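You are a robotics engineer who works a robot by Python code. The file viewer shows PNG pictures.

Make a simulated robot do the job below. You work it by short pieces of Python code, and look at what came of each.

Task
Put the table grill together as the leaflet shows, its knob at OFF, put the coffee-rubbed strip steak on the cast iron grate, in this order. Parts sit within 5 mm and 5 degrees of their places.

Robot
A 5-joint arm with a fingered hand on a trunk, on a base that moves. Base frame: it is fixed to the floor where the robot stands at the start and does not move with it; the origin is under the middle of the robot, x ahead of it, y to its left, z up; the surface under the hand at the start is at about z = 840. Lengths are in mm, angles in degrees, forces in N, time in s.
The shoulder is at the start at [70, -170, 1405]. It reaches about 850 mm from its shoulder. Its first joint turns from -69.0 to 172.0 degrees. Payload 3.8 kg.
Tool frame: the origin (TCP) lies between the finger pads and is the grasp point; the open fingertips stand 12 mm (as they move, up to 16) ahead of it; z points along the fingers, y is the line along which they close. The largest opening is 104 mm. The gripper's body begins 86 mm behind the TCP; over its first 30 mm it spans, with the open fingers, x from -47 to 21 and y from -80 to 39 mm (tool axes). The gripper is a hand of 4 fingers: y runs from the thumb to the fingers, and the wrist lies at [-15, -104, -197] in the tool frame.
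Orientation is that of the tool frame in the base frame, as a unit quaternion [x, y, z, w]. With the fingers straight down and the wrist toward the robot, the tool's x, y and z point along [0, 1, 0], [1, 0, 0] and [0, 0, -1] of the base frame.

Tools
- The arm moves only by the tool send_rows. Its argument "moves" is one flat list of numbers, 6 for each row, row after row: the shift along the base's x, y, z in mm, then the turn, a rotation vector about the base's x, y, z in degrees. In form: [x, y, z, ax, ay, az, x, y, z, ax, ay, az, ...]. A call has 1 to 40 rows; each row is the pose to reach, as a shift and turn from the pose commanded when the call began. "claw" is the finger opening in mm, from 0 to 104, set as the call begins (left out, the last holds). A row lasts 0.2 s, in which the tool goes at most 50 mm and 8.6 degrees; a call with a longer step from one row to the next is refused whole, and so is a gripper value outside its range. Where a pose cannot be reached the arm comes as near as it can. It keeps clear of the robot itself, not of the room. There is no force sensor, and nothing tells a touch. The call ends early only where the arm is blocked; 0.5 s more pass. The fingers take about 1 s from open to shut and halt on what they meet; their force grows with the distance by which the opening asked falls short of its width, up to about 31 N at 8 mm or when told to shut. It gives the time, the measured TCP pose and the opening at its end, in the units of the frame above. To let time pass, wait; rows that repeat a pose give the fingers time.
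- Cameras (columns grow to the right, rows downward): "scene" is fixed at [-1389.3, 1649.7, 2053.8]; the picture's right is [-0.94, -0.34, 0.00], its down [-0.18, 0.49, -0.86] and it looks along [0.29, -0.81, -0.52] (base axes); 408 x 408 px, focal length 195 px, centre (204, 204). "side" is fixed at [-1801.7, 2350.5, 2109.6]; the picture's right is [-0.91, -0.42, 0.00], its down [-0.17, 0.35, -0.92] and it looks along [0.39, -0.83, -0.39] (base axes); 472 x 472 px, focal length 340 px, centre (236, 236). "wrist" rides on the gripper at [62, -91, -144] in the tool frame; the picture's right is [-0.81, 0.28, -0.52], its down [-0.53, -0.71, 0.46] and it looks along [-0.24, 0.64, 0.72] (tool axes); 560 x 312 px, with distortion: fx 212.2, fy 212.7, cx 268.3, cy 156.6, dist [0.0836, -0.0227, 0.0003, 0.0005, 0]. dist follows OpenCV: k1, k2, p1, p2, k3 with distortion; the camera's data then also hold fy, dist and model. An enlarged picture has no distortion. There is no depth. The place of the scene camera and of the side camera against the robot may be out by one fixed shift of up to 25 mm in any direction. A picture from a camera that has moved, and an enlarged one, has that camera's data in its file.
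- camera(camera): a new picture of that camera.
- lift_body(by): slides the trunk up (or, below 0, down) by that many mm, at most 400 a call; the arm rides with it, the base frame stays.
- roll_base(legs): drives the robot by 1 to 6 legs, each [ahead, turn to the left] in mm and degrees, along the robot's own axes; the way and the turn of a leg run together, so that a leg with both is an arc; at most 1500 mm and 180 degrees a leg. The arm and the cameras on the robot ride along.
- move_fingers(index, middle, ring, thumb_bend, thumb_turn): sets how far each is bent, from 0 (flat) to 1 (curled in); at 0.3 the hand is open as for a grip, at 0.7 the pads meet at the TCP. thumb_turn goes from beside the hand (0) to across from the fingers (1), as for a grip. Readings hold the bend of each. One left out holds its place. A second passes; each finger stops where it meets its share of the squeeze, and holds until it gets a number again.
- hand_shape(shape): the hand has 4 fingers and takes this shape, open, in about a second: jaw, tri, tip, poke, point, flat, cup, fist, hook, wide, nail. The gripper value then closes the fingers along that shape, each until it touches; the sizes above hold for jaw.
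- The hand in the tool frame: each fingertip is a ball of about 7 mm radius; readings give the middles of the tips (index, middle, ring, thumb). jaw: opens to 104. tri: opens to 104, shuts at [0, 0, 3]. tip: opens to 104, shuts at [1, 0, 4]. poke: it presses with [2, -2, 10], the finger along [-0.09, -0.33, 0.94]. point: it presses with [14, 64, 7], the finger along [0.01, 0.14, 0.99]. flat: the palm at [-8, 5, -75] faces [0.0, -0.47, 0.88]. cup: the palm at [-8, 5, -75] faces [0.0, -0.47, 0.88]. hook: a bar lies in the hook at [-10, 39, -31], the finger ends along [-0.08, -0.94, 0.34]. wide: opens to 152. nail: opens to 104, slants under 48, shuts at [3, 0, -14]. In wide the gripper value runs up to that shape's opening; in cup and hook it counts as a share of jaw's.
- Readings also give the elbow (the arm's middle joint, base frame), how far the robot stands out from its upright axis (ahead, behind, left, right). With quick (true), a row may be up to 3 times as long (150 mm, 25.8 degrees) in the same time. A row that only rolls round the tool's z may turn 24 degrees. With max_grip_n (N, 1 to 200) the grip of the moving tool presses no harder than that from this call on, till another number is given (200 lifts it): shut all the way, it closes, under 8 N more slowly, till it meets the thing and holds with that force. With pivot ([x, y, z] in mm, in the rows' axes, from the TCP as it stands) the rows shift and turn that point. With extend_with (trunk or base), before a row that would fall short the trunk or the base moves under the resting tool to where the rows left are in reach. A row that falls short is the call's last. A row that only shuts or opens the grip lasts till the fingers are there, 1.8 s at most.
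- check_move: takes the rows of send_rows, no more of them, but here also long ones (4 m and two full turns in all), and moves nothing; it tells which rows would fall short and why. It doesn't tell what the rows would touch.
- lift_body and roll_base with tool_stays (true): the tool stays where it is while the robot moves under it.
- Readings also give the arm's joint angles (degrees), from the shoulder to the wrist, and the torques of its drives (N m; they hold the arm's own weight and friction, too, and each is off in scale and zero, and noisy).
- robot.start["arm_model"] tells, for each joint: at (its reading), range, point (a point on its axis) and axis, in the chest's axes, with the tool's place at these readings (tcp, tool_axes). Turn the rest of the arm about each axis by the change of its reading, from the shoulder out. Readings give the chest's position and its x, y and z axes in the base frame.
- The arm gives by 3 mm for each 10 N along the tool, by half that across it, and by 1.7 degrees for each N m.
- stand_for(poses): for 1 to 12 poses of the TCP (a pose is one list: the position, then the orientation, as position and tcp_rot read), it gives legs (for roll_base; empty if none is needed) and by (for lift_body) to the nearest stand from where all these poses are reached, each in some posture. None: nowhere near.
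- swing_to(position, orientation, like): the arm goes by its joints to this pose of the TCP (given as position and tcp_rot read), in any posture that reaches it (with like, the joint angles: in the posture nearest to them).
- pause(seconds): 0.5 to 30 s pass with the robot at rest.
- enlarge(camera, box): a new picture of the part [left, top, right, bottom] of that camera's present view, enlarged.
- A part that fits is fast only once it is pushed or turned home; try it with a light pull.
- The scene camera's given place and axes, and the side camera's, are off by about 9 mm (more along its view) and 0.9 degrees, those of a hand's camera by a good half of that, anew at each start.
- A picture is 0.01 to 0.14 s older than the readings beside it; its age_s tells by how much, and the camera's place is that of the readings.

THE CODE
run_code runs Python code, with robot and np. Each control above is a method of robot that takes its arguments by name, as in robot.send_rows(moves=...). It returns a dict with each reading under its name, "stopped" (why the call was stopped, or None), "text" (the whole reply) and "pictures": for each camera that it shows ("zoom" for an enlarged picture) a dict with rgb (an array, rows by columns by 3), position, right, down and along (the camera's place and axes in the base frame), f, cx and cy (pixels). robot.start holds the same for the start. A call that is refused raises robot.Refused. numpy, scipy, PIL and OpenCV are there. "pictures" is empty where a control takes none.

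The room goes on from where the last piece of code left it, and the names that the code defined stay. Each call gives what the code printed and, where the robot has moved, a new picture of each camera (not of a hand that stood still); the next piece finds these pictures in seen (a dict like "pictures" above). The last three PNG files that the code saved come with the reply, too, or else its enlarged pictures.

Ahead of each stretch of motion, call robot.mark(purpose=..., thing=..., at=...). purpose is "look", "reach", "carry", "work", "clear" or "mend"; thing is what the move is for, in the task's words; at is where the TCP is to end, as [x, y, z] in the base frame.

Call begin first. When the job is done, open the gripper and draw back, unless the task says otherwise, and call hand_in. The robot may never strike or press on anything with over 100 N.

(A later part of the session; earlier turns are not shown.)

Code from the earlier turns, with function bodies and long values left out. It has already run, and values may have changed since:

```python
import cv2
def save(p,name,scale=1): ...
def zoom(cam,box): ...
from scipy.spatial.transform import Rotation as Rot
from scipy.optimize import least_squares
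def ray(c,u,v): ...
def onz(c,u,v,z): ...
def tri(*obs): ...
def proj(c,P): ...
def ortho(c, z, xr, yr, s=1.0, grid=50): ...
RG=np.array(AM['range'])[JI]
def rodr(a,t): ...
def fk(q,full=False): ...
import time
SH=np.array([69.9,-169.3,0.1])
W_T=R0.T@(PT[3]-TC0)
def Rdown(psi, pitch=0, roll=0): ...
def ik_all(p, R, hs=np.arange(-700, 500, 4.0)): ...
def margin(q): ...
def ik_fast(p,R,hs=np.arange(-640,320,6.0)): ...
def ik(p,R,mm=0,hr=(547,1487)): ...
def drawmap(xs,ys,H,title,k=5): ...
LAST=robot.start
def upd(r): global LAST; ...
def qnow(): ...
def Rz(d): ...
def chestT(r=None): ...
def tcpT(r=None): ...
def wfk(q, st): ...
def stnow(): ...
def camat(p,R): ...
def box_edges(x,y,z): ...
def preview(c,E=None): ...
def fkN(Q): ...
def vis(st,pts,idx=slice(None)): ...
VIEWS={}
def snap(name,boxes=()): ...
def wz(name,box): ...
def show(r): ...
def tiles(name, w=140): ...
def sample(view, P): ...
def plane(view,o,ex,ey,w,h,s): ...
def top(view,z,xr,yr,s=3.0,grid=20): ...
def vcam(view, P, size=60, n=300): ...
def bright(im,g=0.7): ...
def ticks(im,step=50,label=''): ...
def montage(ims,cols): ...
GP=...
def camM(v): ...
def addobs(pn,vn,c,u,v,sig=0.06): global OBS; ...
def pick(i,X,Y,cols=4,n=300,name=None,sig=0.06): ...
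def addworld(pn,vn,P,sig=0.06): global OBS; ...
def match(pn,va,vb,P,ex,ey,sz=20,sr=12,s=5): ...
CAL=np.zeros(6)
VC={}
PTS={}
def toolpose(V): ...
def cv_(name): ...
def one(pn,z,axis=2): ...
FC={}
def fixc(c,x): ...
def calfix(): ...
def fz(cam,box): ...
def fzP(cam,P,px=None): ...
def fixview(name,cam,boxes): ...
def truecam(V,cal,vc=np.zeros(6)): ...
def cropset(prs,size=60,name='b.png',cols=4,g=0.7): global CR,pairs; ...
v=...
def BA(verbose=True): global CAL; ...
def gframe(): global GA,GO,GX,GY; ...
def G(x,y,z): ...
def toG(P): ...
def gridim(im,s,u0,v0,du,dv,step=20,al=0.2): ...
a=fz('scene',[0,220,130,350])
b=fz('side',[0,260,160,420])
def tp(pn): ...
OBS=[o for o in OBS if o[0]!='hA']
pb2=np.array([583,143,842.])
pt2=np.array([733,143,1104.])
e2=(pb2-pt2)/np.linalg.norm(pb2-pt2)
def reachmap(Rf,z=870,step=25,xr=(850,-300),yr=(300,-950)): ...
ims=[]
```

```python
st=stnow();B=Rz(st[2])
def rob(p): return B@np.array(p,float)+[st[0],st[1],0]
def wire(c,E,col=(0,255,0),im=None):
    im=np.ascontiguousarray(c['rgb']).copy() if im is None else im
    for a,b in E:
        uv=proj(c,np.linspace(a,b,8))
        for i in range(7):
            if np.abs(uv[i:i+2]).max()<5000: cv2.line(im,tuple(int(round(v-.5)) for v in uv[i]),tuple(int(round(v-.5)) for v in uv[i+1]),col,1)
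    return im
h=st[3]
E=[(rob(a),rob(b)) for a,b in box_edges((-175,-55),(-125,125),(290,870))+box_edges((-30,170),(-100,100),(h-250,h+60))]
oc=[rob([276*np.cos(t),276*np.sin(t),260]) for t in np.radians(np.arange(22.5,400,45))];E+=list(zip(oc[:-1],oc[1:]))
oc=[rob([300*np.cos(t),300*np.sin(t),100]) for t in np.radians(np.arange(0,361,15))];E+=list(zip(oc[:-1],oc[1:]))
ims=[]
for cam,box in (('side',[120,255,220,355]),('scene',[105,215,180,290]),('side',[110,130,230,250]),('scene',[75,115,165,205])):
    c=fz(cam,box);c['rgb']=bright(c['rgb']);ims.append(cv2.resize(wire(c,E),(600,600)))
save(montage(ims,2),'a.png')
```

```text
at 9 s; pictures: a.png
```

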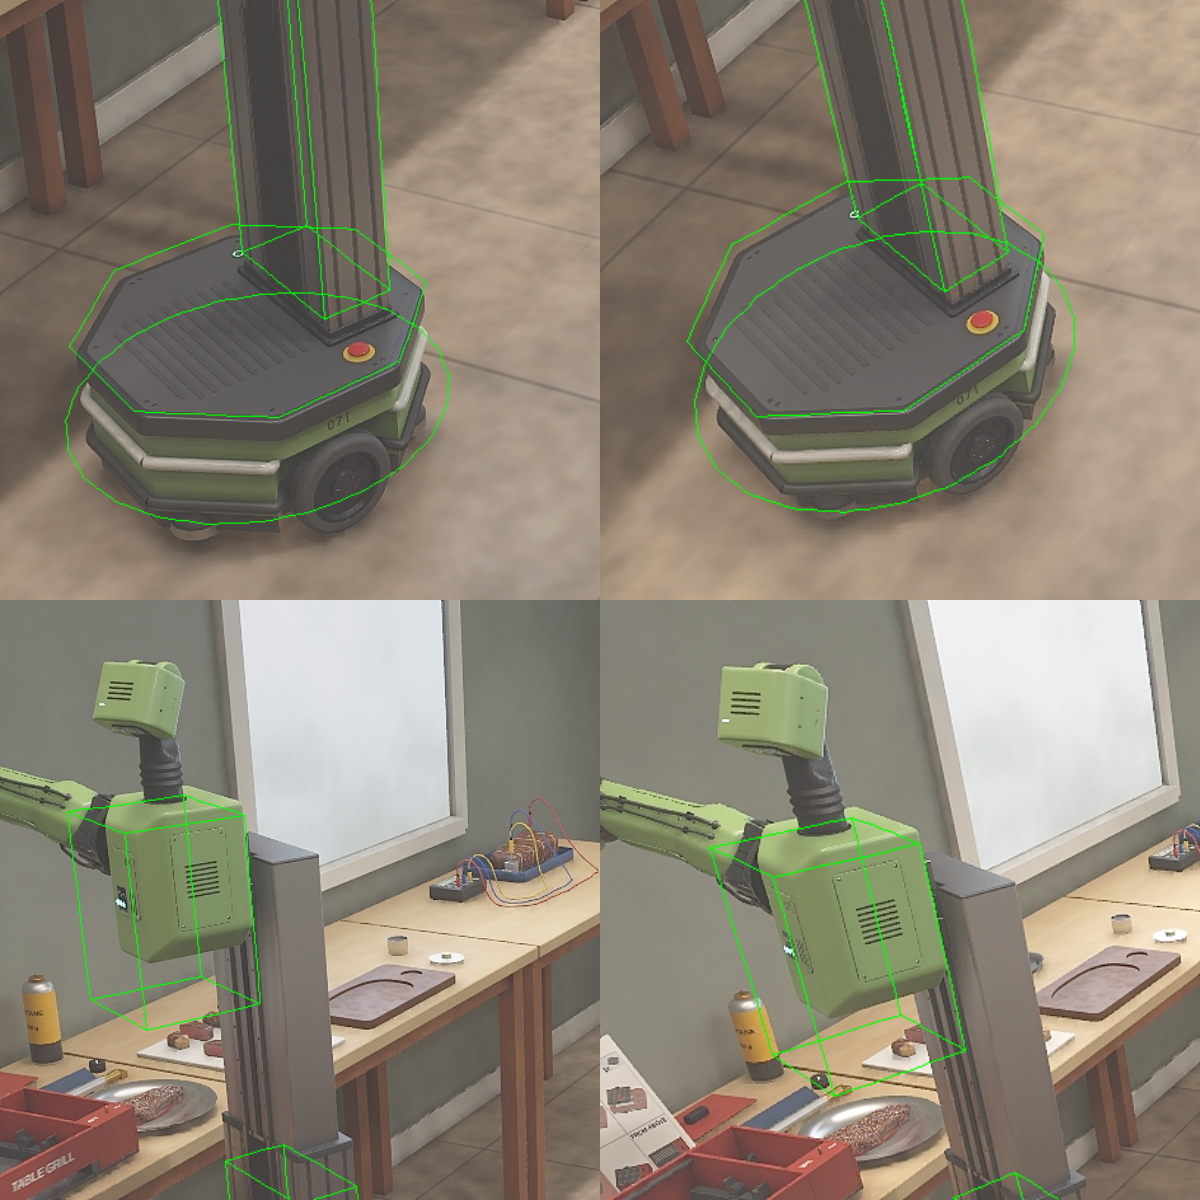

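```python
TA=np.radians(1.15);TO=np.array([230,880.,0]);TRm=Rz(1.15)
def sdbox(P,o,R,lo,hi):
    q=(P-o)@R;c=(np.array(lo)+hi)/2;hs=(np.array(hi)-lo)/2;d=np.abs(q-c)-hs
    return np.linalg.norm(np.maximum(d,0),axis=-1)+np.minimum(d.max(-1),0)
GR=np.stack([GX,GY,[0,0,1]],1)
lfe=(pt2-pb2)/np.linalg.norm(pt2-pb2);LR=np.stack([lfe,[0,1,0],np.cross(lfe,[0,1,0])],1)
I3=np.eye(3);Z3=np.zeros(3)
BOX={'table':(TO,TRm,[0,-3500,735],[620,0,840]),'wall':(TO,TRm,[647,-4000,0],[900,3000,3000]),
 'grill':(GO,GR,[0,-400,840],[260,0,938]),'leaflet':(np.array([580,143,842.]),LR,[0,0,-3],[303,424,3]),
 'can':(Z3,I3,[795,-262,840],[865,-192,1045]),'plate':(Z3,I3,[310,-205,840],[575,60,880]),
 'grate':(Z3,I3,[266,525,840],[520,812,850]),'lug1':(Z3,I3,[268,640,840],[286,692,882]),'lug2':(Z3,I3,[498,650,840],[516,702,882]),'island':(Z3,I3,[-2100,-900,0],[-990,470,1100])}
LEGS=[(268,315,808,857),(290,337,-247,-198),(292,339,-345,-298),(778,825,820,868),(800,847,-240,-190)]
def envd(P,rad=0,skip=()):
    best=(1e9,None)
    for k,b in BOX.items():
        if k in skip: continue
        d=float((sdbox(P,*b)-rad).min())
        if d<best[0]: best=(round(d,1),k)
    return best
_col=np.array([[x,y] for x in np.linspace(-185,-45,4) for y in np.linspace(-135,135,5)])
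def based(st):
    x,y,th=st[:3];d=min(np.hypot(max(a-x,0,x-b),max(c-y,0,y-e)) for a,b,c,e in LEGS)-290
    P=np.c_[_col,np.full(len(_col),830.)]@Rz(th).T+[x,y,0]
    return min(d,float(sdbox(P,*BOX['table']).min()),x+990-290 if y<800 else 1e3)
# hand spheres in the tool frame (without the finger ends)
HAND=np.array([[-15,-104,-197,48],[-15,-71,-153,42],[62,-91,-148,28],[35,-80,-150,25],[-12,-30,-115,42],[-25,8,-85,30],[0,8,-85,30],[0,-38,-75,24],[-25,30,-55,16],[5,30,-55,16]],float)
def armsph(q,st):
    p,R,pts,_=fk(q,True);S=[]
    for t in np.linspace(0,1,6): S.append([*(pts[1]+(pts[2]-pts[1])*t),62])
    for t in np.linspace(0.15,0.9,5): S.append([*(pts[2]+(pts[3]-pts[2])*t),52])
    S=np.vstack([S,np.c_[HAND[:,:3]@R.T+p,HAND[:,3]]]);return S
_ch=np.array([[x,y,-165] for x in (-30,70,165) for y in (-105,0,105)],float)
def armd(q,st,skip=()):
    S=armsph(q,st);P=np.vstack([S[:,:3],_ch])@Rz(st[2]).T+[st[0],st[1],st[3]]
    return envd(P,np.r_[S[:,3],np.zeros(len(_ch))],skip)
def selfd(q):
    S=armsph(q,None)[3:];p,R=fk(q);S=np.vstack([S,[*p,40]])
    return min(float((sdbox(S[:,:3],Z3,I3,[-30,-105,-165],[165,105,80])-S[:,3]).min()),float((sdbox(S[:,:3],Z3,I3,[-185,-135,-1500],[-45,135,0])-S[:,3]).min()))
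def ikw(P,R,st,mm=2,hr=(900,1487)):
    B=Rz(st[2]);return ik(B.T@(np.array(P,float)-[st[0],st[1],0]),B.T@R,mm,hr)
def sens(P,R,st,h0,d=4):
    o=[]
    for v in ([d,0,0],[-d,0,0],[0,d,0],[0,-d,0]):
        s=ikw(np.array(P)+v,R,st,0,(0,3000))
        o.append(min([abs(h-h0) for q,h in s],default=400)/d)
    return round(max(o),1)
res=[]
Ph=np.array([813,733,858.])
for pit,rol in ((-6,12),(0,12),(-6,8)):
  R=Rdown(1.3,pit,rol);res=[]
  for th in range(30,80,5):
    for x in range(40,200,20):
        for y in range(400,680,20):
            st=(x,y,th);bd=based(st)
            if bd<20: continue
            for q,h in ikw(Ph,R,st,4,(1100,1487)):
                res.append((round(h),st,round(bd),q.round(0).tolist(),armd(q,(*st,h)),sens(Ph,R,st,h)))
  res=[r for r in res if r[4][0]>5]
  res.sort(key=lambda r:-r[0]);print(pit,rol,len(res))
  for r in res[::max(1,len(res)//14)]: print('  ',r)
```

```text
-6 12 61
   (1456, (140, 500, 50), 26, [36.0, 16.0, 26.0, -33.0, 47.0], (15.3, 'wall'), np.float64(1.9))
   (1422, (120, 480, 50), 46, [40.0, 16.0, 25.0, -36.0, 46.0], (15.3, 'wall'), np.float64(2.0))
   (1399, (100, 500, 45), 61, [47.0, 14.0, 19.0, -35.0, 41.0], (15.3, 'wall'), np.float64(1.9))
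   (1380, (100, 460, 50), 66, [45.0, 17.0, 26.0, -41.0, 45.0], (15.3, 'wall'), np.float64(2.3))
   (1370, (140, 500, 45), 37, [31.0, 14.0, 56.0, -56.0, 44.0], (15.3, 'wall'), np.float64(3.9))
   (1358, (120, 420, 55), 37, [38.0, 19.0, 42.0, -52.0, 50.0], (15.3, 'wall'), np.float64(2.8))
   (1344, (100, 480, 45), 77, [42.0, 14.0, 41.0, -52.0, 42.0], (15.3, 'wall'), np.float64(4.0))
   (1324, (80, 440, 50), 87, [49.0, 17.0, 30.0, -49.0, 43.0], (15.3, 'wall'), np.float64(3.1))
   (1312, (100, 540, 35), 26, [41.0, 9.0, 51.0, -60.0, 35.0], (15.3, 'wall'), np.float64(8.4))
   (1302, (60, 440, 50), 107, [57.0, 18.0, 18.0, -45.0, 41.0], (15.3, 'wall'), np.float64(2.2))
   (1299, (80, 500, 40), 71, [47.0, 12.0, 42.0, -57.0, 37.0], (15.3, 'wall'), np.float64(6.2))
   (1275, (60, 400, 55), 97, [58.0, 21.0, 22.0, -50.0, 43.0], (15.3, 'wall'), np.float64(2.8))
   (1266, (80, 460, 45), 97, [48.0, 14.0, 46.0, -63.0, 40.0], (15.3, 'wall'), np.float64(6.8))
   (1238, (80, 420, 50), 87, [50.0, 17.0, 46.0, -66.0, 43.0], (14.1, 'leaflet'), np.float64(8.1))
   (1229, (40, 400, 55), 117, [64.0, 23.0, 18.0, -52.0, 40.0], (15.4, 'wall'), np.float64(3.2))
   (1188, (40, 420, 50), 127, [62.0, 19.0, 31.0, -63.0, 39.0], (15.4, 'wall'), 100.0)
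0 12 93
   (1485, (120, 520, 60), 25, [30.0, 25.0, 19.0, -19.0, 56.0], (20.8, 'wall'), np.float64(1.1))
   (1441, (100, 480, 60), 46, [33.0, 25.0, 24.0, -27.0, 54.0], (20.8, 'wall'), np.float64(1.3))
   (1420, (80, 520, 50), 54, [42.0, 20.0, 18.0, -26.0, 44.0], (20.8, 'wall'), np.float64(1.4))
   (1410, (80, 540, 45), 37, [40.0, 17.0, 25.0, -30.0, 41.0], (20.8, 'wall'), np.float64(2.1))
   (1396, (120, 520, 50), 34, [25.0, 20.0, 54.0, -46.0, 50.0], (20.8, 'wall'), np.float64(2.3))
   (1383, (80, 500, 50), 71, [37.0, 20.0, 36.0, -39.0, 46.0], (20.8, 'wall'), np.float64(2.3))
   (1369, (100, 500, 50), 61, [30.0, 20.0, 51.0, -48.0, 48.0], (20.8, 'wall'), np.float64(2.6))
   (1362, (80, 460, 55), 76, [37.0, 23.0, 40.0, -44.0, 49.0], (20.8, 'wall'), np.float64(2.2))
   (1346, (80, 420, 60), 67, [38.0, 26.0, 39.0, -46.0, 53.0], (20.8, 'wall'), np.float64(2.2))
   (1338, (100, 420, 60), 47, [32.0, 25.0, 51.0, -53.0, 55.0], (18.2, 'leaflet'), np.float64(2.3))
   (1323, (120, 420, 60), 27, [28.0, 25.0, 62.0, -60.0, 57.0], (10.3, 'leaflet'), np.float64(2.4))
   (1313, (80, 440, 55), 76, [37.0, 23.0, 49.0, -54.0, 49.0], (20.8, 'wall'), np.float64(2.9))
   (1299, (60, 400, 60), 87, [44.0, 26.0, 37.0, -50.0, 50.0], (20.8, 'wall'), np.float64(2.7))
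   (1287, (80, 500, 45), 71, [37.0, 17.0, 58.0, -60.0, 42.0], (20.8, 'wall'), np.float64(4.4))
   (1264, (40, 520, 40), 77, [48.0, 15.0, 43.0, -55.0, 35.0], (20.8, 'wall'), np.float64(6.0))
   (1246, (60, 520, 40), 65, [43.0, 14.0, 56.0, -63.0, 36.0], (20.8, 'wall'), np.float64(7.2))
-6 8 71
   (1450, (120, 500, 55), 35, [39.0, 21.0, 18.0, -32.0, 47.0], (15.3, 'wall'), np.float64(1.2))
   (1421, (120, 480, 55), 36, [35.0, 21.0, 33.0, -43.0, 48.0], (15.3, 'wall'), np.float64(1.9))
   (1396, (80, 540, 45), 37, [51.0, 17.0, 11.0, -33.0, 36.0], (15.3, 'wall'), np.float64(1.5))
   (1382, (100, 400, 65), 38, [47.0, 27.0, 15.0, -39.0, 51.0], (15.3, 'wall'), np.float64(1.3))
   (1371, (120, 420, 60), 27, [36.0, 23.0, 41.0, -53.0, 52.0], (15.3, 'wall'), np.float64(2.2))
   (1358, (60, 560, 40), 34, [55.0, 15.0, 11.0, -37.0, 32.0], (15.3, 'wall'), np.float64(1.8))
   (1345, (80, 480, 50), 86, [45.0, 19.0, 34.0, -51.0, 42.0], (15.3, 'wall'), np.float64(2.8))
   (1330, (120, 480, 50), 46, [34.0, 18.0, 57.0, -64.0, 45.0], (15.3, 'wall'), np.float64(3.6))
   (1321, (120, 400, 60), 27, [38.0, 23.0, 50.0, -63.0, 51.0], (15.3, 'wall'), np.float64(3.1))
   (1312, (40, 520, 45), 77, [60.0, 19.0, 11.0, -42.0, 33.0], (15.3, 'wall'), np.float64(2.1))
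   (1296, (40, 480, 50), 109, [58.0, 21.0, 16.0, -46.0, 36.0], (15.3, 'wall'), np.float64(2.1))
   (1284, (60, 400, 60), 87, [55.0, 26.0, 24.0, -53.0, 44.0], (15.3, 'wall'), np.float64(2.6))
   (1269, (40, 500, 45), 93, [55.0, 18.0, 29.0, -56.0, 35.0], (15.3, 'wall'), np.float64(4.1))
   (1244, (60, 420, 55), 97, [52.0, 23.0, 38.0, -64.0, 42.0], (15.3, 'wall'), np.float64(5.7))
   (1196, (40, 420, 55), 117, [59.0, 24.0, 35.0, -66.0, 39.0], (15.3, 'wall'), 100.0)
at 9 s; pictures: none, as the robot has not moved
```

```python
for pit,rol in ((0,12),(-6,12),(-12,12),(-18,12),(-6,16),(-12,16)):
    print('pitch',pit,'roll',rol)
    for y in (-440,-500,-560):
        print('  y',y,[(x,round(h),q.round(0).astype(int).tolist()) for x in range(320,560,30) for q,h in ik([x,y,870],Rdown(180,pit,rol),2,(1000,1500))])
R=Rdown(1.3,-4,12)
for th in (48,52,56,60):
  for x,y in ((45,400),(45,430),(45,460),(45,490),(55,430),(55,460)):
    st=(x,y,th)
    for q,h in ikw(Ph,R,st,2,(1100,1487)): print(st,round(h),q.round(0),armd(q,(*st,h),('wall',)),sens(Ph,R,st,h))
```

```text
pitch 0 roll 12
  y -440 [(350, 1490, [27, 21, 31, -94, 168]), (380, 1447, [28, 22, 40, -103, 167])]
  y -500 [(320, 1496, [32, 26, 13, -81, 163]), (350, 1466, [33, 27, 21, -89, 162]), (380, 1425, [33, 27, 30, -99, 162]), (410, 1363, [35, 29, 41, -111, 160])]
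  y -560 [(320, 1452, [37, 32, 9, -81, 156]), (350, 1421, [37, 33, 18, -90, 156]), (380, 1375, [38, 34, 28, -100, 155])]
pitch -6 roll 12
  y -440 [(410, 1463, [32, 21, 30, -93, 168]), (440, 1408, [34, 22, 40, -104, 167])]
  y -500 [(350, 1496, [38, 26, 4, -72, 163]), (380, 1471, [38, 26, 12, -80, 163]), (410, 1435, [39, 27, 21, -89, 162]), (440, 1382, [39, 27, 31, -100, 161])]
  y -560 [(380, 1422, [43, 32, 10, -82, 156]), (410, 1382, [43, 33, 19, -91, 156]), (440, 1315, [44, 34, 32, -105, 154])]
pitch -12 roll 12
  y -440 [(440, 1471, [38, 20, 21, -82, 169]), (470, 1424, [38, 21, 30, -93, 168]), (500, 1347, [40, 22, 43, -107, 167])]
  y -500 [(440, 1436, [44, 26, 12, -80, 163]), (470, 1391, [45, 27, 22, -90, 162]), (500, 1310, [46, 28, 37, -106, 161])]
  y -560 [(440, 1381, [49, 33, 11, -83, 156]), (470, 1324, [49, 33, 23, -95, 155])]
pitch -18 roll 12
  y -440 [(470, 1472, [43, 20, 11, -72, 169]), (500, 1431, [44, 20, 20, -82, 169]), (530, 1368, [45, 21, 32, -95, 168])]
  y -500 [(500, 1390, [50, 26, 13, -81, 163]), (530, 1325, [51, 27, 26, -94, 162])]
  y -560 [(500, 1322, [55, 33, 15, -87, 156])]
pitch -6 roll 16
  y -440 []
  y -500 [(350, 1498, [29, 25, 22, -80, 168]), (380, 1462, [30, 26, 29, -89, 167]), (410, 1414, [31, 27, 38, -99, 166])]
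  y -560 [(320, 1484, [36, 31, 5, -70, 161]), (350, 1459, [36, 31, 13, -78, 161]), (380, 1425, [36, 32, 21, -86, 161]), (410, 1375, [37, 33, 31, -97, 160])]
pitch -12 roll 16
  y -440 []
  y -500 [(410, 1470, [35, 25, 20, -79, 168]), (440, 1427, [36, 26, 29, -89, 167]), (470, 1362, [38, 27, 40, -101, 166])]
  y -560 [(380, 1457, [42, 31, 4, -69, 161]), (410, 1427, [42, 31, 13, -78, 161]), (440, 1383, [42, 32, 22, -88, 161]), (470, 1307, [44, 33, 36, -102, 159])]
(45, 460, 48) 1292 [ 56.  18.  21. -45.  39.] (33.0, 'leaflet') 2.6
(55, 460, 48) 1304 [ 52.  18.  27. -47.  40.] (30.9, 'leaflet') 3.0
(45, 430, 52) 1275 [ 57.  21.  23. -48.  41.] (29.2, 'leaflet') 2.9
(55, 430, 52) 1289 [ 53.  20.  28. -49.  42.] (27.3, 'leaflet') 3.2
(45, 400, 56) 1255 [ 58.  23.  24. -51.  43.] (25.8, 'leaflet') 3.3
(55, 430, 56) 1324 [ 59.  23.   6. -34.  42.] (37.6, 'leaflet') 2.1
(45, 400, 60) 1288 [ 63.  27.   5. -38.  43.] (35.2, 'leaflet') 2.3
at 9 s; pictures: none, as the robot has not moved
```

```python
def simlegs(st,legs,n=12):
    x,y,th=st[:3];out=[]
    for d,a in legs:
        for k in range(n):
            m=np.radians(th+a/n/2);s=d/n*(np.sinc(np.radians(a/n)/2/np.pi));x+=s*np.cos(m);y+=s*np.sin(m);th+=a/n;out.append((x,y,th,st[3]))
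    return out
def chklegs(legs,st=None,q=None,skip=(),held=None):
    st=stnow() if st is None else st;q=qnow() if q is None else q;S=simlegs(st,legs)
    bd=min(based(s) for s in S);ad=min(armd(q,s,skip) for s in S)
    def tipd(s):
        p,R=wfk(q,s);T=np.array(LAST['fingertips'],float);P=T if held is None else np.vstack([T,held]);return envd(P@R.T+p,np.r_[np.full(4,10),np.zeros(len(P)-4)],skip)
    print('end',np.round(S[-1],1),'tcp',wfk(q,S[-1])[0].round(0),'base',round(bd),'arm',ad,'tips/held',min(tipd(s) for s in S));return S[-1]
def rows_q(way,step=42,ang=7.0,ease=True):
    # joint waypoints (first = present) -> rows
    way=np.array(way,float)
    if len(way)>2:
        from scipy.interpolate import PchipInterpolator
        u=np.r_[0,np.cumsum(np.linalg.norm(np.diff(way,axis=0),axis=1)+1e-6)];Q=PchipInterpolator(u,way)(np.linspace(0,u[-1],300))
    else: Q=np.linspace(way[0],way[1],300)
    P,R,_=fkN(Q);dp=np.linalg.norm(np.diff(P,axis=0),axis=1);da=np.degrees((Rot.from_matrix(R[1:])*Rot.from_matrix(R[:-1]).inv()).magnitude())
    c=np.r_[0,np.cumsum(np.maximum(np.maximum(dp/step,da/ang),np.abs(np.diff(Q,axis=0)).max(1)/12)+1e-9)]
    n=int(np.ceil(c[-1]))
    w=np.ones(max(n,1))
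    if ease and n>=2: w=np.r_[0.55,np.ones(n-1),0.45]
    s=np.cumsum(w)/w.sum()*c[-1]
    Qs=np.stack([np.interp(s,c,Q[:,k]) for k in range(5)],1)
    _,A=chestT();P,R,_=fkN(np.vstack([way[0],Qs]))
    rows=np.c_[(P[1:]-P[0])@A.T,np.degrees(Rot.from_matrix(A@R[1:]@R[0].T@A.T).as_rotvec())]
    return rows,Qs
def chkq(Qs,st=None,skip=(),held=None):
    st=stnow() if st is None else st
    def tipd(q):
        p,R=wfk(q,st);T=np.array(LAST['fingertips'],float);P=T if held is None else np.vstack([T,held]);return envd(P@R.T+p,np.r_[np.full(4,10),np.zeros(len(P)-4)],skip)
    print('n',len(Qs),'arm',min(armd(q,st,skip) for q in Qs),'tips/held',min(tipd(q) for q in Qs),'self',round(min(selfd(q) for q in Qs)),'margin',round(min(margin(q) for q in Qs),1),'end',wfk(Qs[-1],st)[0].round(1))
def cm(rows):
    t=robot.check_move(moves=[float(v) for v in np.ravel(rows)])['text'];print(t);return 'every row is in reach' in t
def sr(rows,**k):
    r=upd(robot.send_rows(moves=[round(float(v),3) for v in np.ravel(rows)],**k));show(r);return r
legs=[[45,9],[195,0]]
s1=chklegs(legs)
r=upd(robot.roll_base(legs=legs));show(r)
c=snap('v4');tiles('v4');save(c,'a.png',2)
```

```text
end [  52.2  442.5   75.6 1480.3] tcp [ 572.  775. 1104.] base 69 arm (132.1, 'leaflet') tips/held (99.0, 'leaflet')
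{'stopped': None, 'time_s': 11.4, 'position': [574.9, 772.7, 1104.2], 'width': 103.6, 'joint angles': [-53.0, 113.1, 0.0, 106.1, 0.0, -16.1, 113.1], 'robot x, y, heading': [52.1, 440.6, 75.2], 'chest position': [54.4, 442.2, 1481.5], 'joint torques': [9.34, 6.0, 1.43, -0.57, -0.13, -0.41, -0.02]}
at 11 s; pictures: scene, wrist, side, a.png
```

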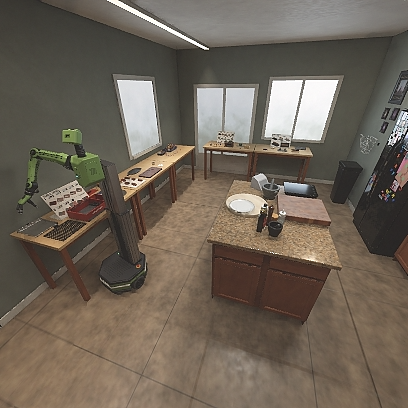

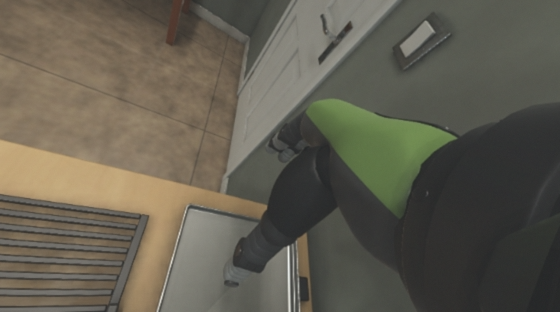

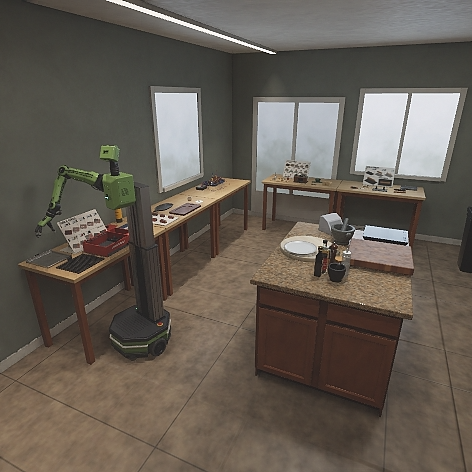

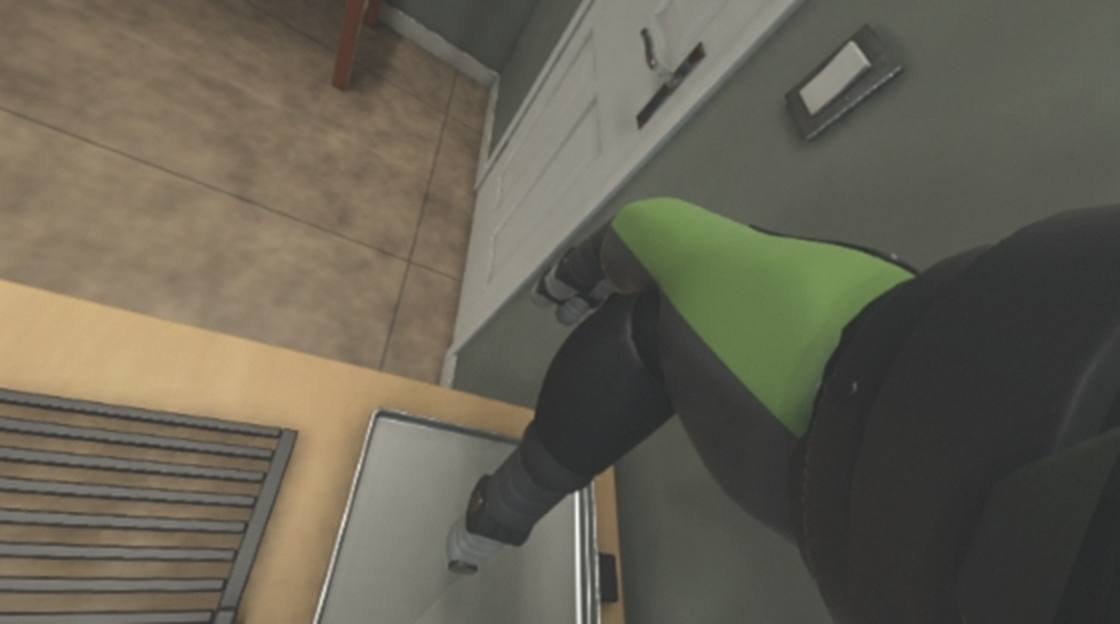

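```python
save(bright(top(cv_('v4'),860,(760,880),(660,800),6,10)),'a.png')
st=stnow();print(st)
RT=Rdown(1.3,-4,12)
for th in (50,51,52,53,54):
    print(th,[(q.round(1),round(h)) for q,h in ikw(Ph,RT,(st[0],st[1],th))])
qg,hg=ikw(Ph,RT,(st[0],st[1],52))[0]
rows,Qs=rows_q([qnow(),qg]);chkq(Qs);print(np.array([wfk(q,st)[0] for q in Qs[::2]]).round(0));cm(rows)
```

```text
[  54.4  442.2   75.2 1481.5]
50 [(array([ 52.5,  18.8,  29.4, -50.3,  41.4]), 1287), (array([ 69.1,  21.9,  57.2, -93.7,  34.8]), 991)]
51 [(array([ 53.6,  19.5,  23.4, -45.5,  41.6]), 1304), (array([ 71. ,  23.2,  57.2, -95.5,  34.3]), 972)]
52 [(array([ 55.1,  20.3,  17.5, -41.2,  41.7]), 1316), (array([ 72.6,  24.4,  57.1, -97. ,  33.9]), 956)]
53 [(array([ 56.8,  21.1,  12. , -37.5,  41.6]), 1323), (array([ 74. ,  25.7,  57. , -98.2,  33.4]), 942)]
54 [(array([ 58.8,  22.1,   6.7, -34.2,  41.3]), 1326), (array([ 75.2,  26.9,  56.8, -99.3,  33. ]), 931)]
n 25 arm (-66.5, 'wall') tips/held (-112.3, 'wall') self 91 margin 14.8 end [ 637.2 1008.4 1024.1]
[[ 595.  779. 1115.]
 [ 665.  795. 1152.]
 [ 736.  795. 1190.]
 [ 808.  777. 1223.]
 [ 875.  740. 1235.]
 [ 921.  702. 1206.]
 [ 922.  700. 1134.]
 [ 889.  741. 1073.]
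 [ 844.  796. 1035.]
 [ 793.  855. 1014.]
 [ 739.  914. 1008.]
 [ 681.  970. 1014.]
 [ 637. 1008. 1024.]]
every row is in reach
fingertips at the last pose, as now bent (base frame): [[686.0, 1040.0, 1017.0], [694.0, 1025.0, 1012.0], [701.0, 1009.0, 1013.0], [583.0, 986.0, 1025.0]]
at 11 s; pictures: scene, wrist, side, a.png
```

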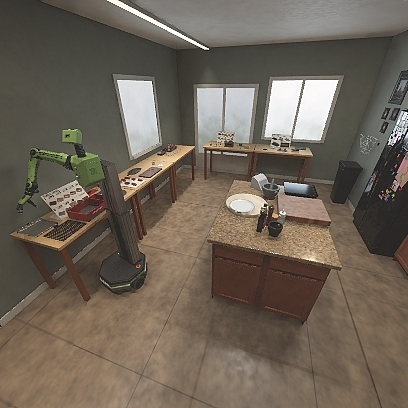

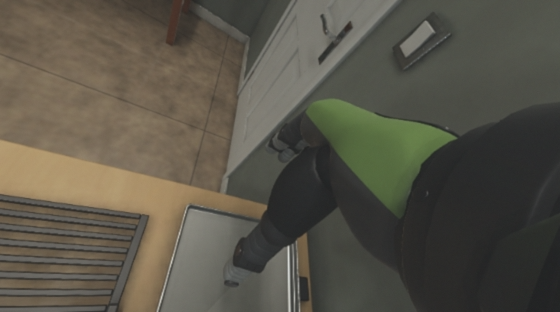

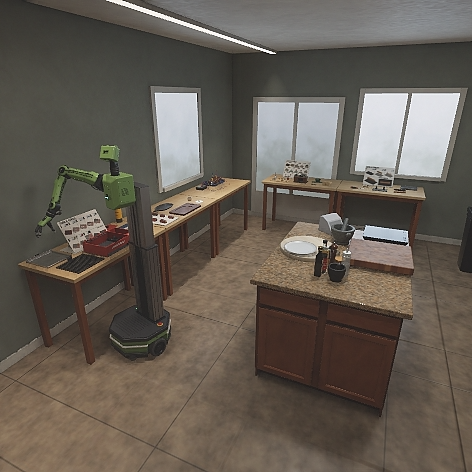

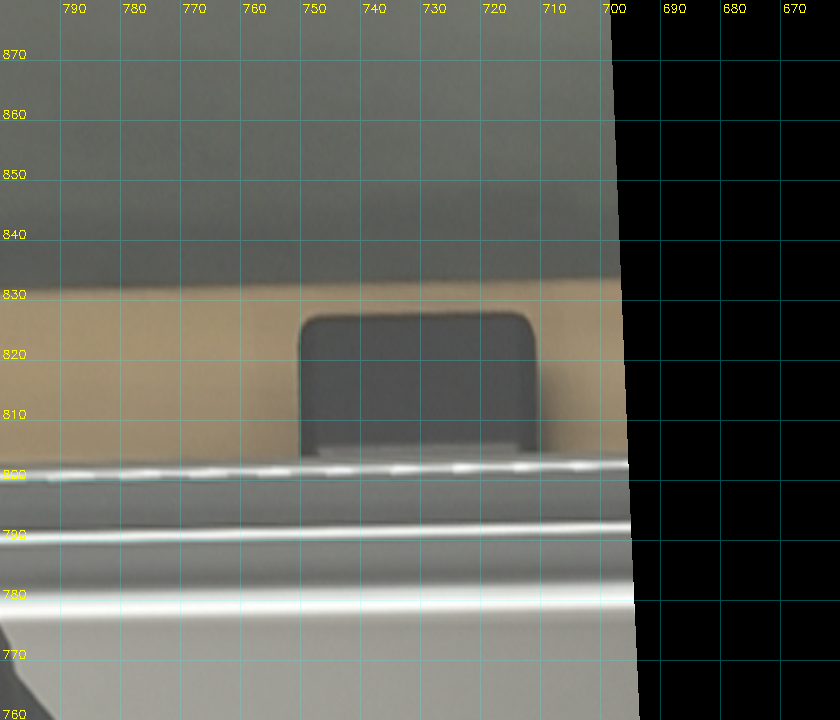

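```python
def sphN(Q,held=None,tips=None):
    P,R,J=fkN(Q)
    T=np.array(LAST['fingertips'],float) if tips is None else tips
    Ht=np.vstack([HAND,np.c_[T,np.full(len(T),11)]]+([np.c_[held,np.full(len(held),3)]] if held is not None else []))
    t1=np.linspace(0.4,1,4)[None,:,None];t2=np.linspace(0.15,0.9,5)[None,:,None]
    S=np.concatenate([J[:,1:2]+(J[:,2:3]-J[:,1:2])*t1,J[:,2:3]+(J[:,3:4]-J[:,2:3])*t2,np.einsum('nij,kj->nki',R,Ht[:,:3])+P[:,None]],1)
    return S,np.r_[np.full(4,62),np.full(5,52),Ht[:,3]],P,R
def planq(qa,qb,st=None,clear=40,held=None,level=None,skip=(),n=14,init=None,wcart=1.0,extra=None):
    st=stnow() if st is None else st;B=Rz(st[2]);off=np.array([st[0],st[1],st[3]])
    def dist(Q):
        S,rad,P,R=sphN(Q,held);Wd=S@B.T+off
        D=[sdbox(Wd,*b)-rad for k,b in BOX.items() if k not in skip]
        D+=[np.where(np.arange(len(rad))>0,sdbox(S,Z3,I3,[-30,-105,-165],[165,105,80])-rad+15,1e3),sdbox(S,Z3,I3,[-185,-135,-1500],[-45,135,0])-rad+15]
        return np.min(D,0),P,R
    de=dist(np.array([qa,qb]))[0];t=np.linspace(0,1,n+2)[:,None]
    need=np.minimum(clear,np.minimum(de[0]+t*200,de[1]+(1-t)*200))
    def f(x):
        Q=np.vstack([qa,x.reshape(-1,5),qb]);D,P,R=dist(Q)
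        r=[np.diff(Q,axis=0).ravel()*1.0,np.diff(Q,2,axis=0).ravel()*2.0,np.diff(P,axis=0).ravel()*0.45*wcart,np.diff(R,axis=0).ravel()*40,np.maximum(need-D,0).ravel()*3,np.maximum(0,np.maximum(RG[:,0]+4-Q,Q-RG[:,1]+4)).ravel()*20]
        if level is not None: r.append((R@level[0]-level[1]).ravel()*level[2])
        if extra is not None: r.append(extra(Q,P@B.T+off,B@R))
        return np.concatenate(r)
    Q=np.linspace(qa,qb,n+2) if init is None else np.stack([np.interp(np.linspace(0,1,n+2),np.linspace(0,1,len(init)),np.array(init)[:,k]) for k in range(5)],1)
    s=least_squares(f,Q[1:-1].ravel(),max_nfev=60)
    return np.vstack([qa,s.x.reshape(-1,5),qb])
qg,hg=ikw([813.5,728,858],RT,(st[0],st[1],51))[0];print(qg,hg)
t=time.time();way=planq(qnow(),qg,clear=60);print(time.time()-t)
rows,Qs=rows_q(way);chkq(Qs);print(np.array([[*q,*wfk(q,st)[0]] for q in Qs[::2]]).round(0));cm(rows)
```

```text
[ 54.74  19.64  18.89 -42.07  41.19] 1313.9206563364723
2.283428192138672
n 15 arm (160.4, 'leaflet') tips/held (150.2, 'wall') self 84 margin 15.9 end [ 629.8 1014.1 1025.7]
[[ -50.  108.  106.  -16.  110.  581.  769. 1109.]
 [ -40.   89.  106.  -18.  100.  596.  771. 1116.]
 [ -28.   71.  104.  -20.   89.  610.  787. 1110.]
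 [ -13.   51.   97.  -25.   76.  626.  829. 1090.]
 [   7.   34.   81.  -33.   62.  642.  900. 1055.]
 [  27.   25.   59.  -39.   51.  650.  966. 1028.]
 [  44.   21.   36.  -42.   45.  644. 1002. 1020.]
 [  55.   20.   19.  -42.   41.  630. 1014. 1026.]]
every row is in reach
fingertips at the last pose, as now bent (base frame): [[678.0, 1046.0, 1019.0], [686.0, 1032.0, 1014.0], [694.0, 1016.0, 1014.0], [576.0, 991.0, 1027.0]]
at 11 s; pictures: scene, wrist, side
```

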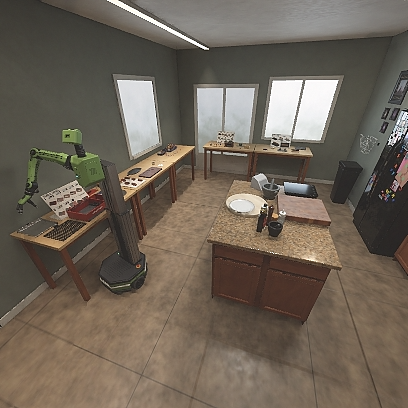

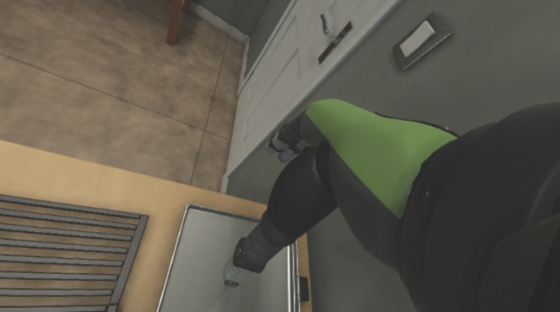

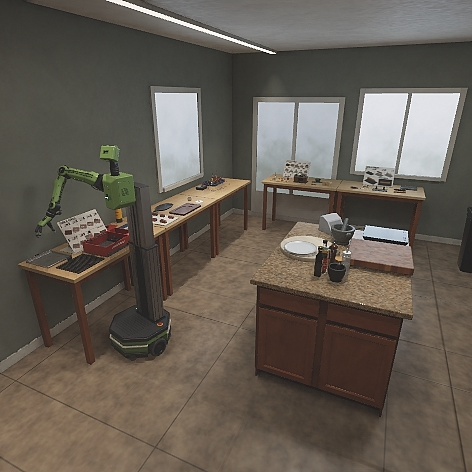

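```python
r=sr(rows,claw=48);print(r['fingertips'],r['bend'],r['tcp_rot'])
def model_err():
    c,A=chestT();p,R=fk(qnow());pm,Rm=tcpT();print('model-meas',(A@p+c-pm).round(1),np.degrees(Rot.from_matrix(A@R@Rm.T).as_rotvec()).round(2))
model_err()
c=snap('v5');tiles('v5')
def tipov(c,size=1,col=(0,255,0)):
    im=np.ascontiguousarray(bright(c['rgb']));k=size
    im=cv2.resize(im,None,fx=k,fy=k,interpolation=cv2.INTER_CUBIC);p,R=tcpT()
    for tp_ in LAST['fingertips']:
        Pw=p+R@np.array(tp_);u=proj(c,Pw)*k;cv2.circle(im,(int(round(u[0]*16-8)),int(round(u[1]*16-8))),int(16*k*7*c['f']/((Pw-c['position'])@c['along'])),col,1,cv2.LINE_AA,4)
    return im
p,R=tcpT()
ims=[cv2.resize(tipov(fzP(cam,p+[-20,0,60],n),2),(700,700)) for cam,n in (('side',40),('scene',34))]
save(np.hstack(ims),'a.png')
v=vcam(cv_('v5'),p,110,800);save(tipov(v),'b.png')
```

```text
{'stopped': None, 'time_s': 15.0, 'position': [629.5, 1015.7, 1024.6], 'width': 48.1, 'joint angles': [55.3, 19.7, 0.0, 17.9, 0.0, -41.7, 41.1], 'robot x, y, heading': [52.1, 440.5, 75.2], 'chest position': [53.9, 444.6, 1479.0], 'joint torques': [18.23, 2.68, 1.67, 5.52, -0.16, 0.42, 0.02]}
[[5.4, 31.4, 3.8], [-11.3, 30.7, 4.7], [-26.6, 31.8, -0.2], [-0.5, -32.0, 2.3]] [0.52, 0.51, 0.51, 0.51, 1.0] [0.534, 0.838, 0.026, -0.107]
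model-meas [ 0.6  0.7 -0.8] [ 0.02  0.05 -0.02]
Traceback (most recent call last):
  File "code32", line 14, in <module>
    ims=[cv2.resize(tipov(fzP(cam,p+[-20,0,60],n),2),(700,700)) for cam,n in (('side',40),('scene',34))]
                          ~~~^^^^^^^^^^^^^^^^^^^^
  File "code20", line 27, in fzP
    return fz(cam,[int(u-h),int(v-h),int(u-h)+int(2*h),int(v-h)+int(2*h)])
  File "code20", line 24, in fz
    def fz(cam,box): return fixc(zoom(cam,box),FC[cam])
                                 ~~~~^^^^^^^^^
  File "code2", line 3, in zoom
    return robot.enlarge(camera=cam,box=box)['pictures']['zoom']
           ~~~~~~~~~~~~~^^^^^^^^^^^^^^^^^^^^
Refused: -5 is not a number from 0 to 472
at 15 s; pictures: scene, wrist, side, 186_zoom.png, 187_zoom.png, 188_zoom.png
```

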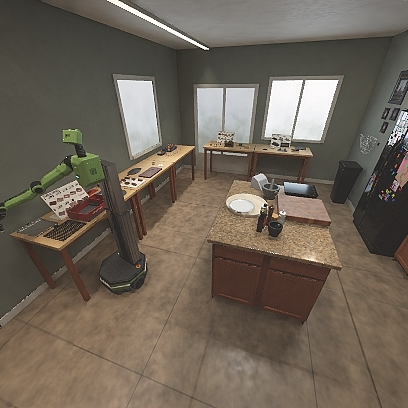

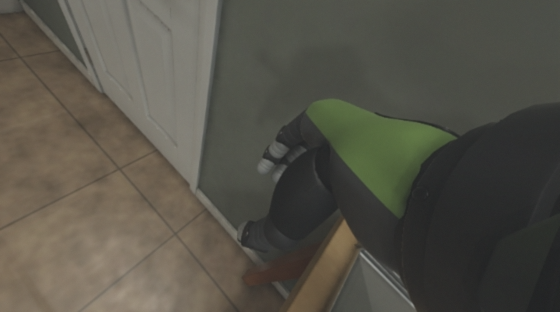

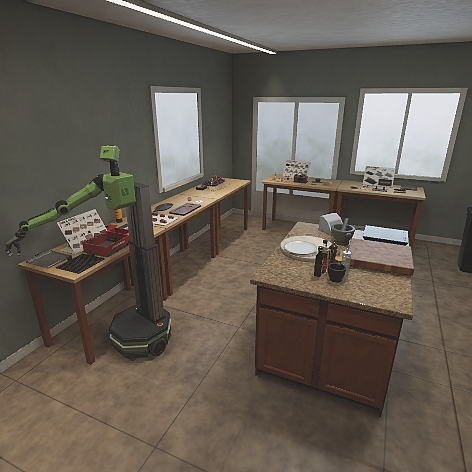

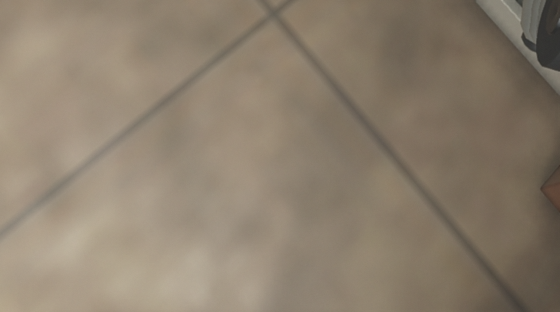

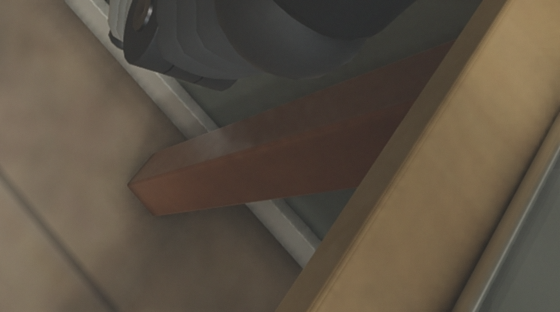

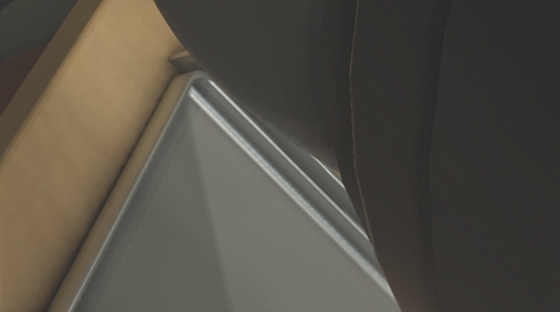

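```python
def fzP(cam,P,px=None):
    c=fixc(robot.start['pictures'][cam],FC[cam]);u,v=proj(c,P);w=px or (79 if cam=='side' else 68);N=c['rgb'].shape[0]
    l=int(np.clip(u-w/2,0,N-w));t=int(np.clip(v-w/2,0,N-w))
    return fz(cam,[l,t,l+w,t+w])
p,R=tcpT()
a=cv2.resize(tipov(fzP('side',p+[-20,0,60],44),2),(700,700))
v=vcam(cv_('v5'),p,110,700);save(np.hstack([a,tipov(v)]),'a.png')
save(bright(top(cv_('v5'),0,(600,1100),(800,1700),1.4,50)),'b.png')
save(bright(top(cv_('v5'),100,(600,1100),(800,1700),1.4,50)),'c.png')
```

```text
at 15 s; pictures: a.png, b.png, c.png
```

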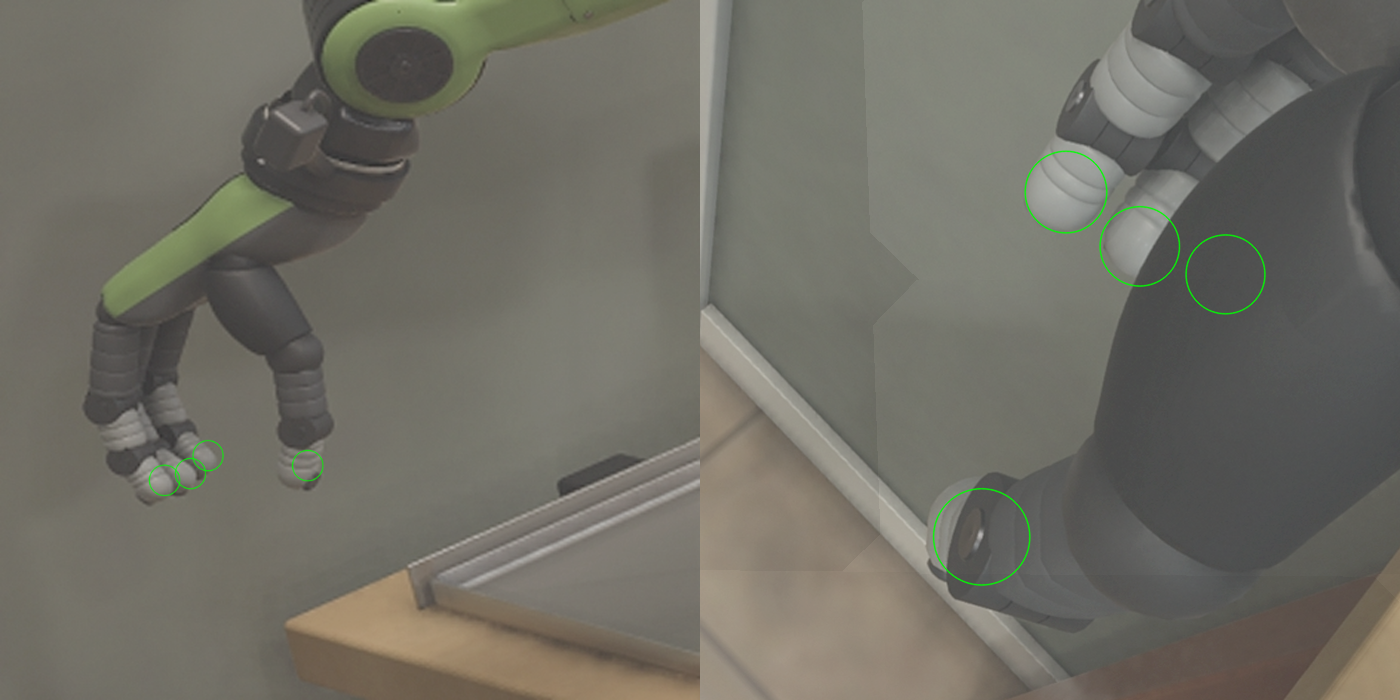

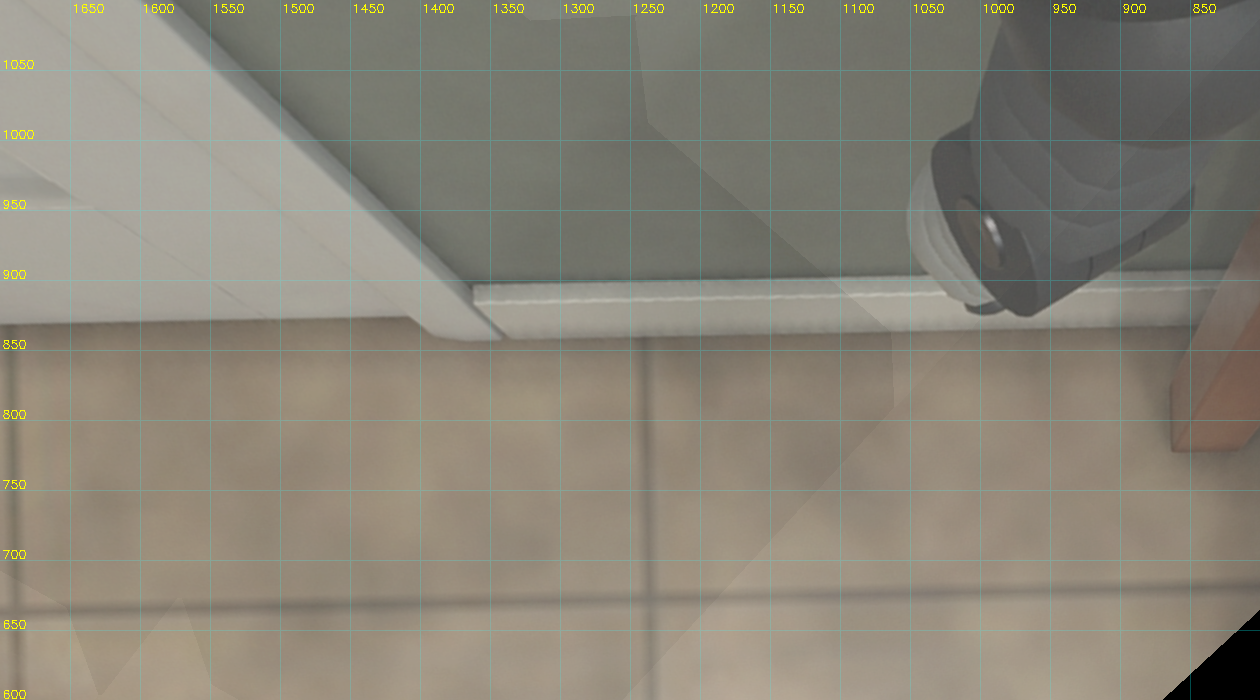

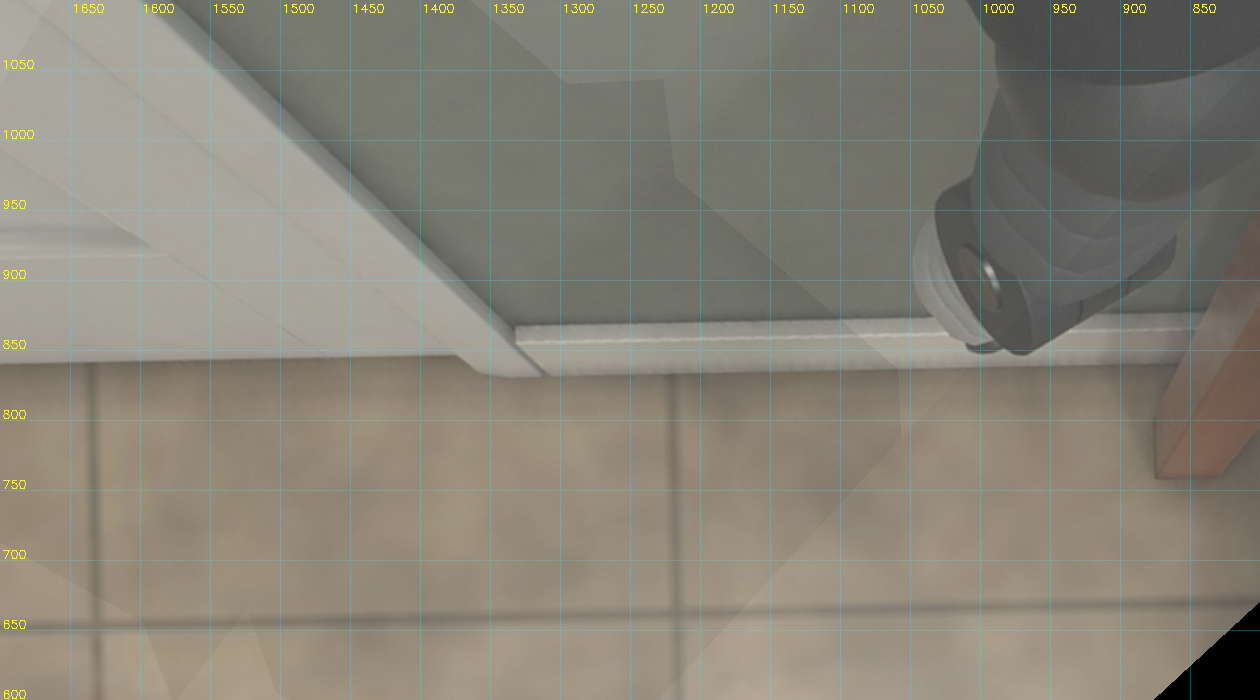

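```python
p,R=tcpT();zs=fzP('side',p+[-20,0,60],60)
ims=[]
for view,x0 in ((zs,8),(cv_('v5'),8)):
    im=bright(plane(view,p+R@[x0,100,-160],-R[:,1],R[:,2],200,190,3.5),0.6)
    ims.append(gridim(im,3.5,100,-160,-1,1,20))
save(np.hstack(ims),'a.png')
print((p-zs['position'])@R/np.linalg.norm(p-zs['position']))
```

```text
[-0.81  0.57  0.16]
at 15 s; pictures: a.png
```

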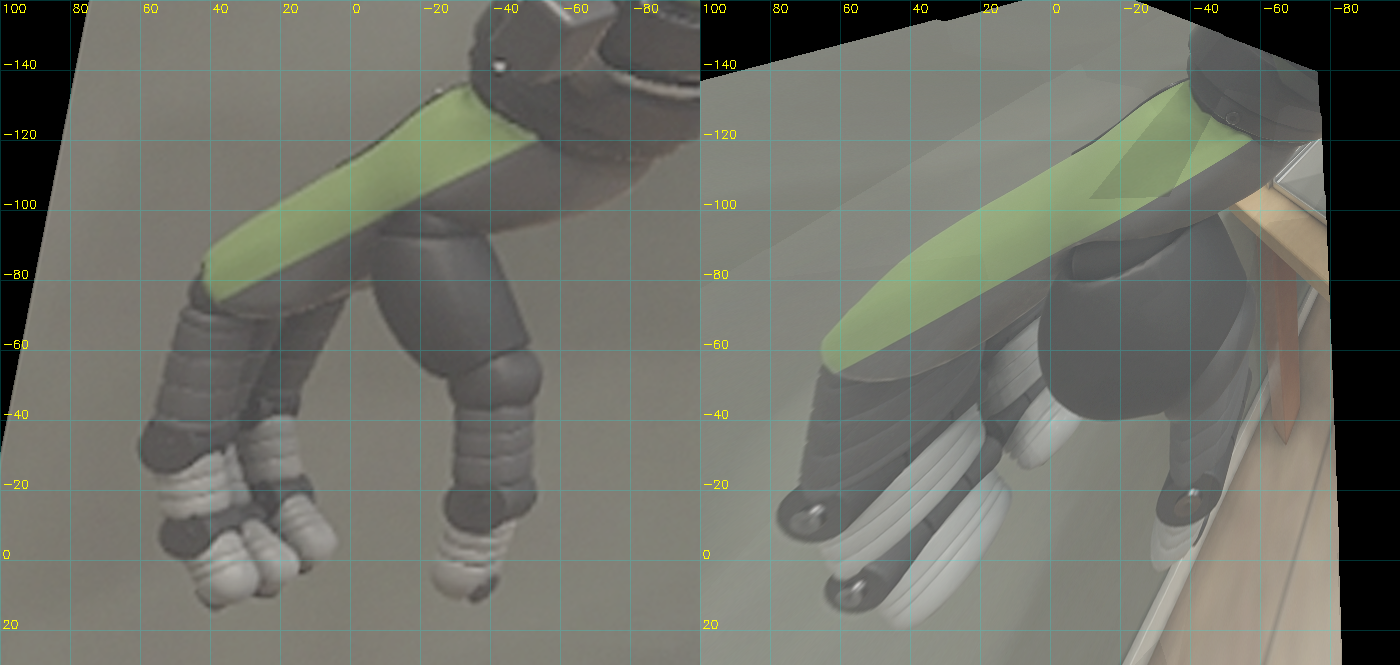

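```python
st=stnow();print(st)
RT=Rdown(1.3,3,12);Ph=np.array([811.5,730.5,857.5])
print('tips rel',(np.array([[5.5,24,4],[-11.3,23.5,4.6],[-26.6,24.5,-0.2],[-0.3,-24.5,2.5]])@RT.T).round(1))
Pg=Ph+[0,5,0]
for th in (52,53,54,55,56,57):
    print(th,[(q.round(1),round(h),armd(q,(st[0],st[1],th,h),('wall',)),sens(Pg,RT,(st[0],st[1],th),h)) for q,h in ikw(Pg,RT,(st[0],st[1],th),2,(1100,1487))])
for a in (-18,-19,-20,-21):
    s=stnow();s[3]-=70;chklegs([[0,a]],s)
```

```text
[  53.9   444.6    75.19 1479.  ]
tips rel [[ 24.    6.8  -1.5]
 [ 24.   -9.6  -5.6]
 [ 25.3 -25.5  -4. ]
 [-24.3  -0.3  -3.8]]
52 [(array([ 44.7,  23.3,  63.2, -71.5,  43.4]), 1175, (-25.8, 'grill'), np.float64(9.8))]
53 [(array([ 41.9,  23.8,  59.3, -65.4,  45.1]), 1216, (4.9, 'grill'), np.float64(5.3))]
54 [(array([ 40.3,  24.3,  55.7, -60.7,  46.5]), 1246, (23.6, 'leaflet'), np.float64(4.0))]
55 [(array([ 39.2,  24.8,  52.3, -56.6,  47.7]), 1269, (26.1, 'leaflet'), np.float64(3.3))]
56 [(array([ 38.5,  25.4,  48.9, -52.9,  48.7]), 1289, (28.5, 'leaflet'), np.float64(2.9))]
57 [(array([ 38.1,  26. ,  45.6, -49.5,  49.6]), 1307, (30.8, 'leaflet'), np.float64(2.5))]
end [  53.9  444.6   57.2 1409. ] tcp [779. 810. 954.] base 70 arm (46.7, 'wall') tips/held (55.8, 'wall')
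end [  53.9  444.6   56.2 1409. ] tcp [785. 798. 954.] base 70 arm (41.2, 'wall') tips/held (50.2, 'wall')
end [  53.9  444.6   55.2 1409. ] tcp [791. 785. 954.] base 70 arm (36.0, 'wall') tips/held (44.8, 'wall')
end [  53.9  444.6   54.2 1409. ] tcp [797. 772. 954.] base 70 arm (31.0, 'wall') tips/held (39.6, 'wall')
at 15 s; pictures: none, as the robot has not moved
```

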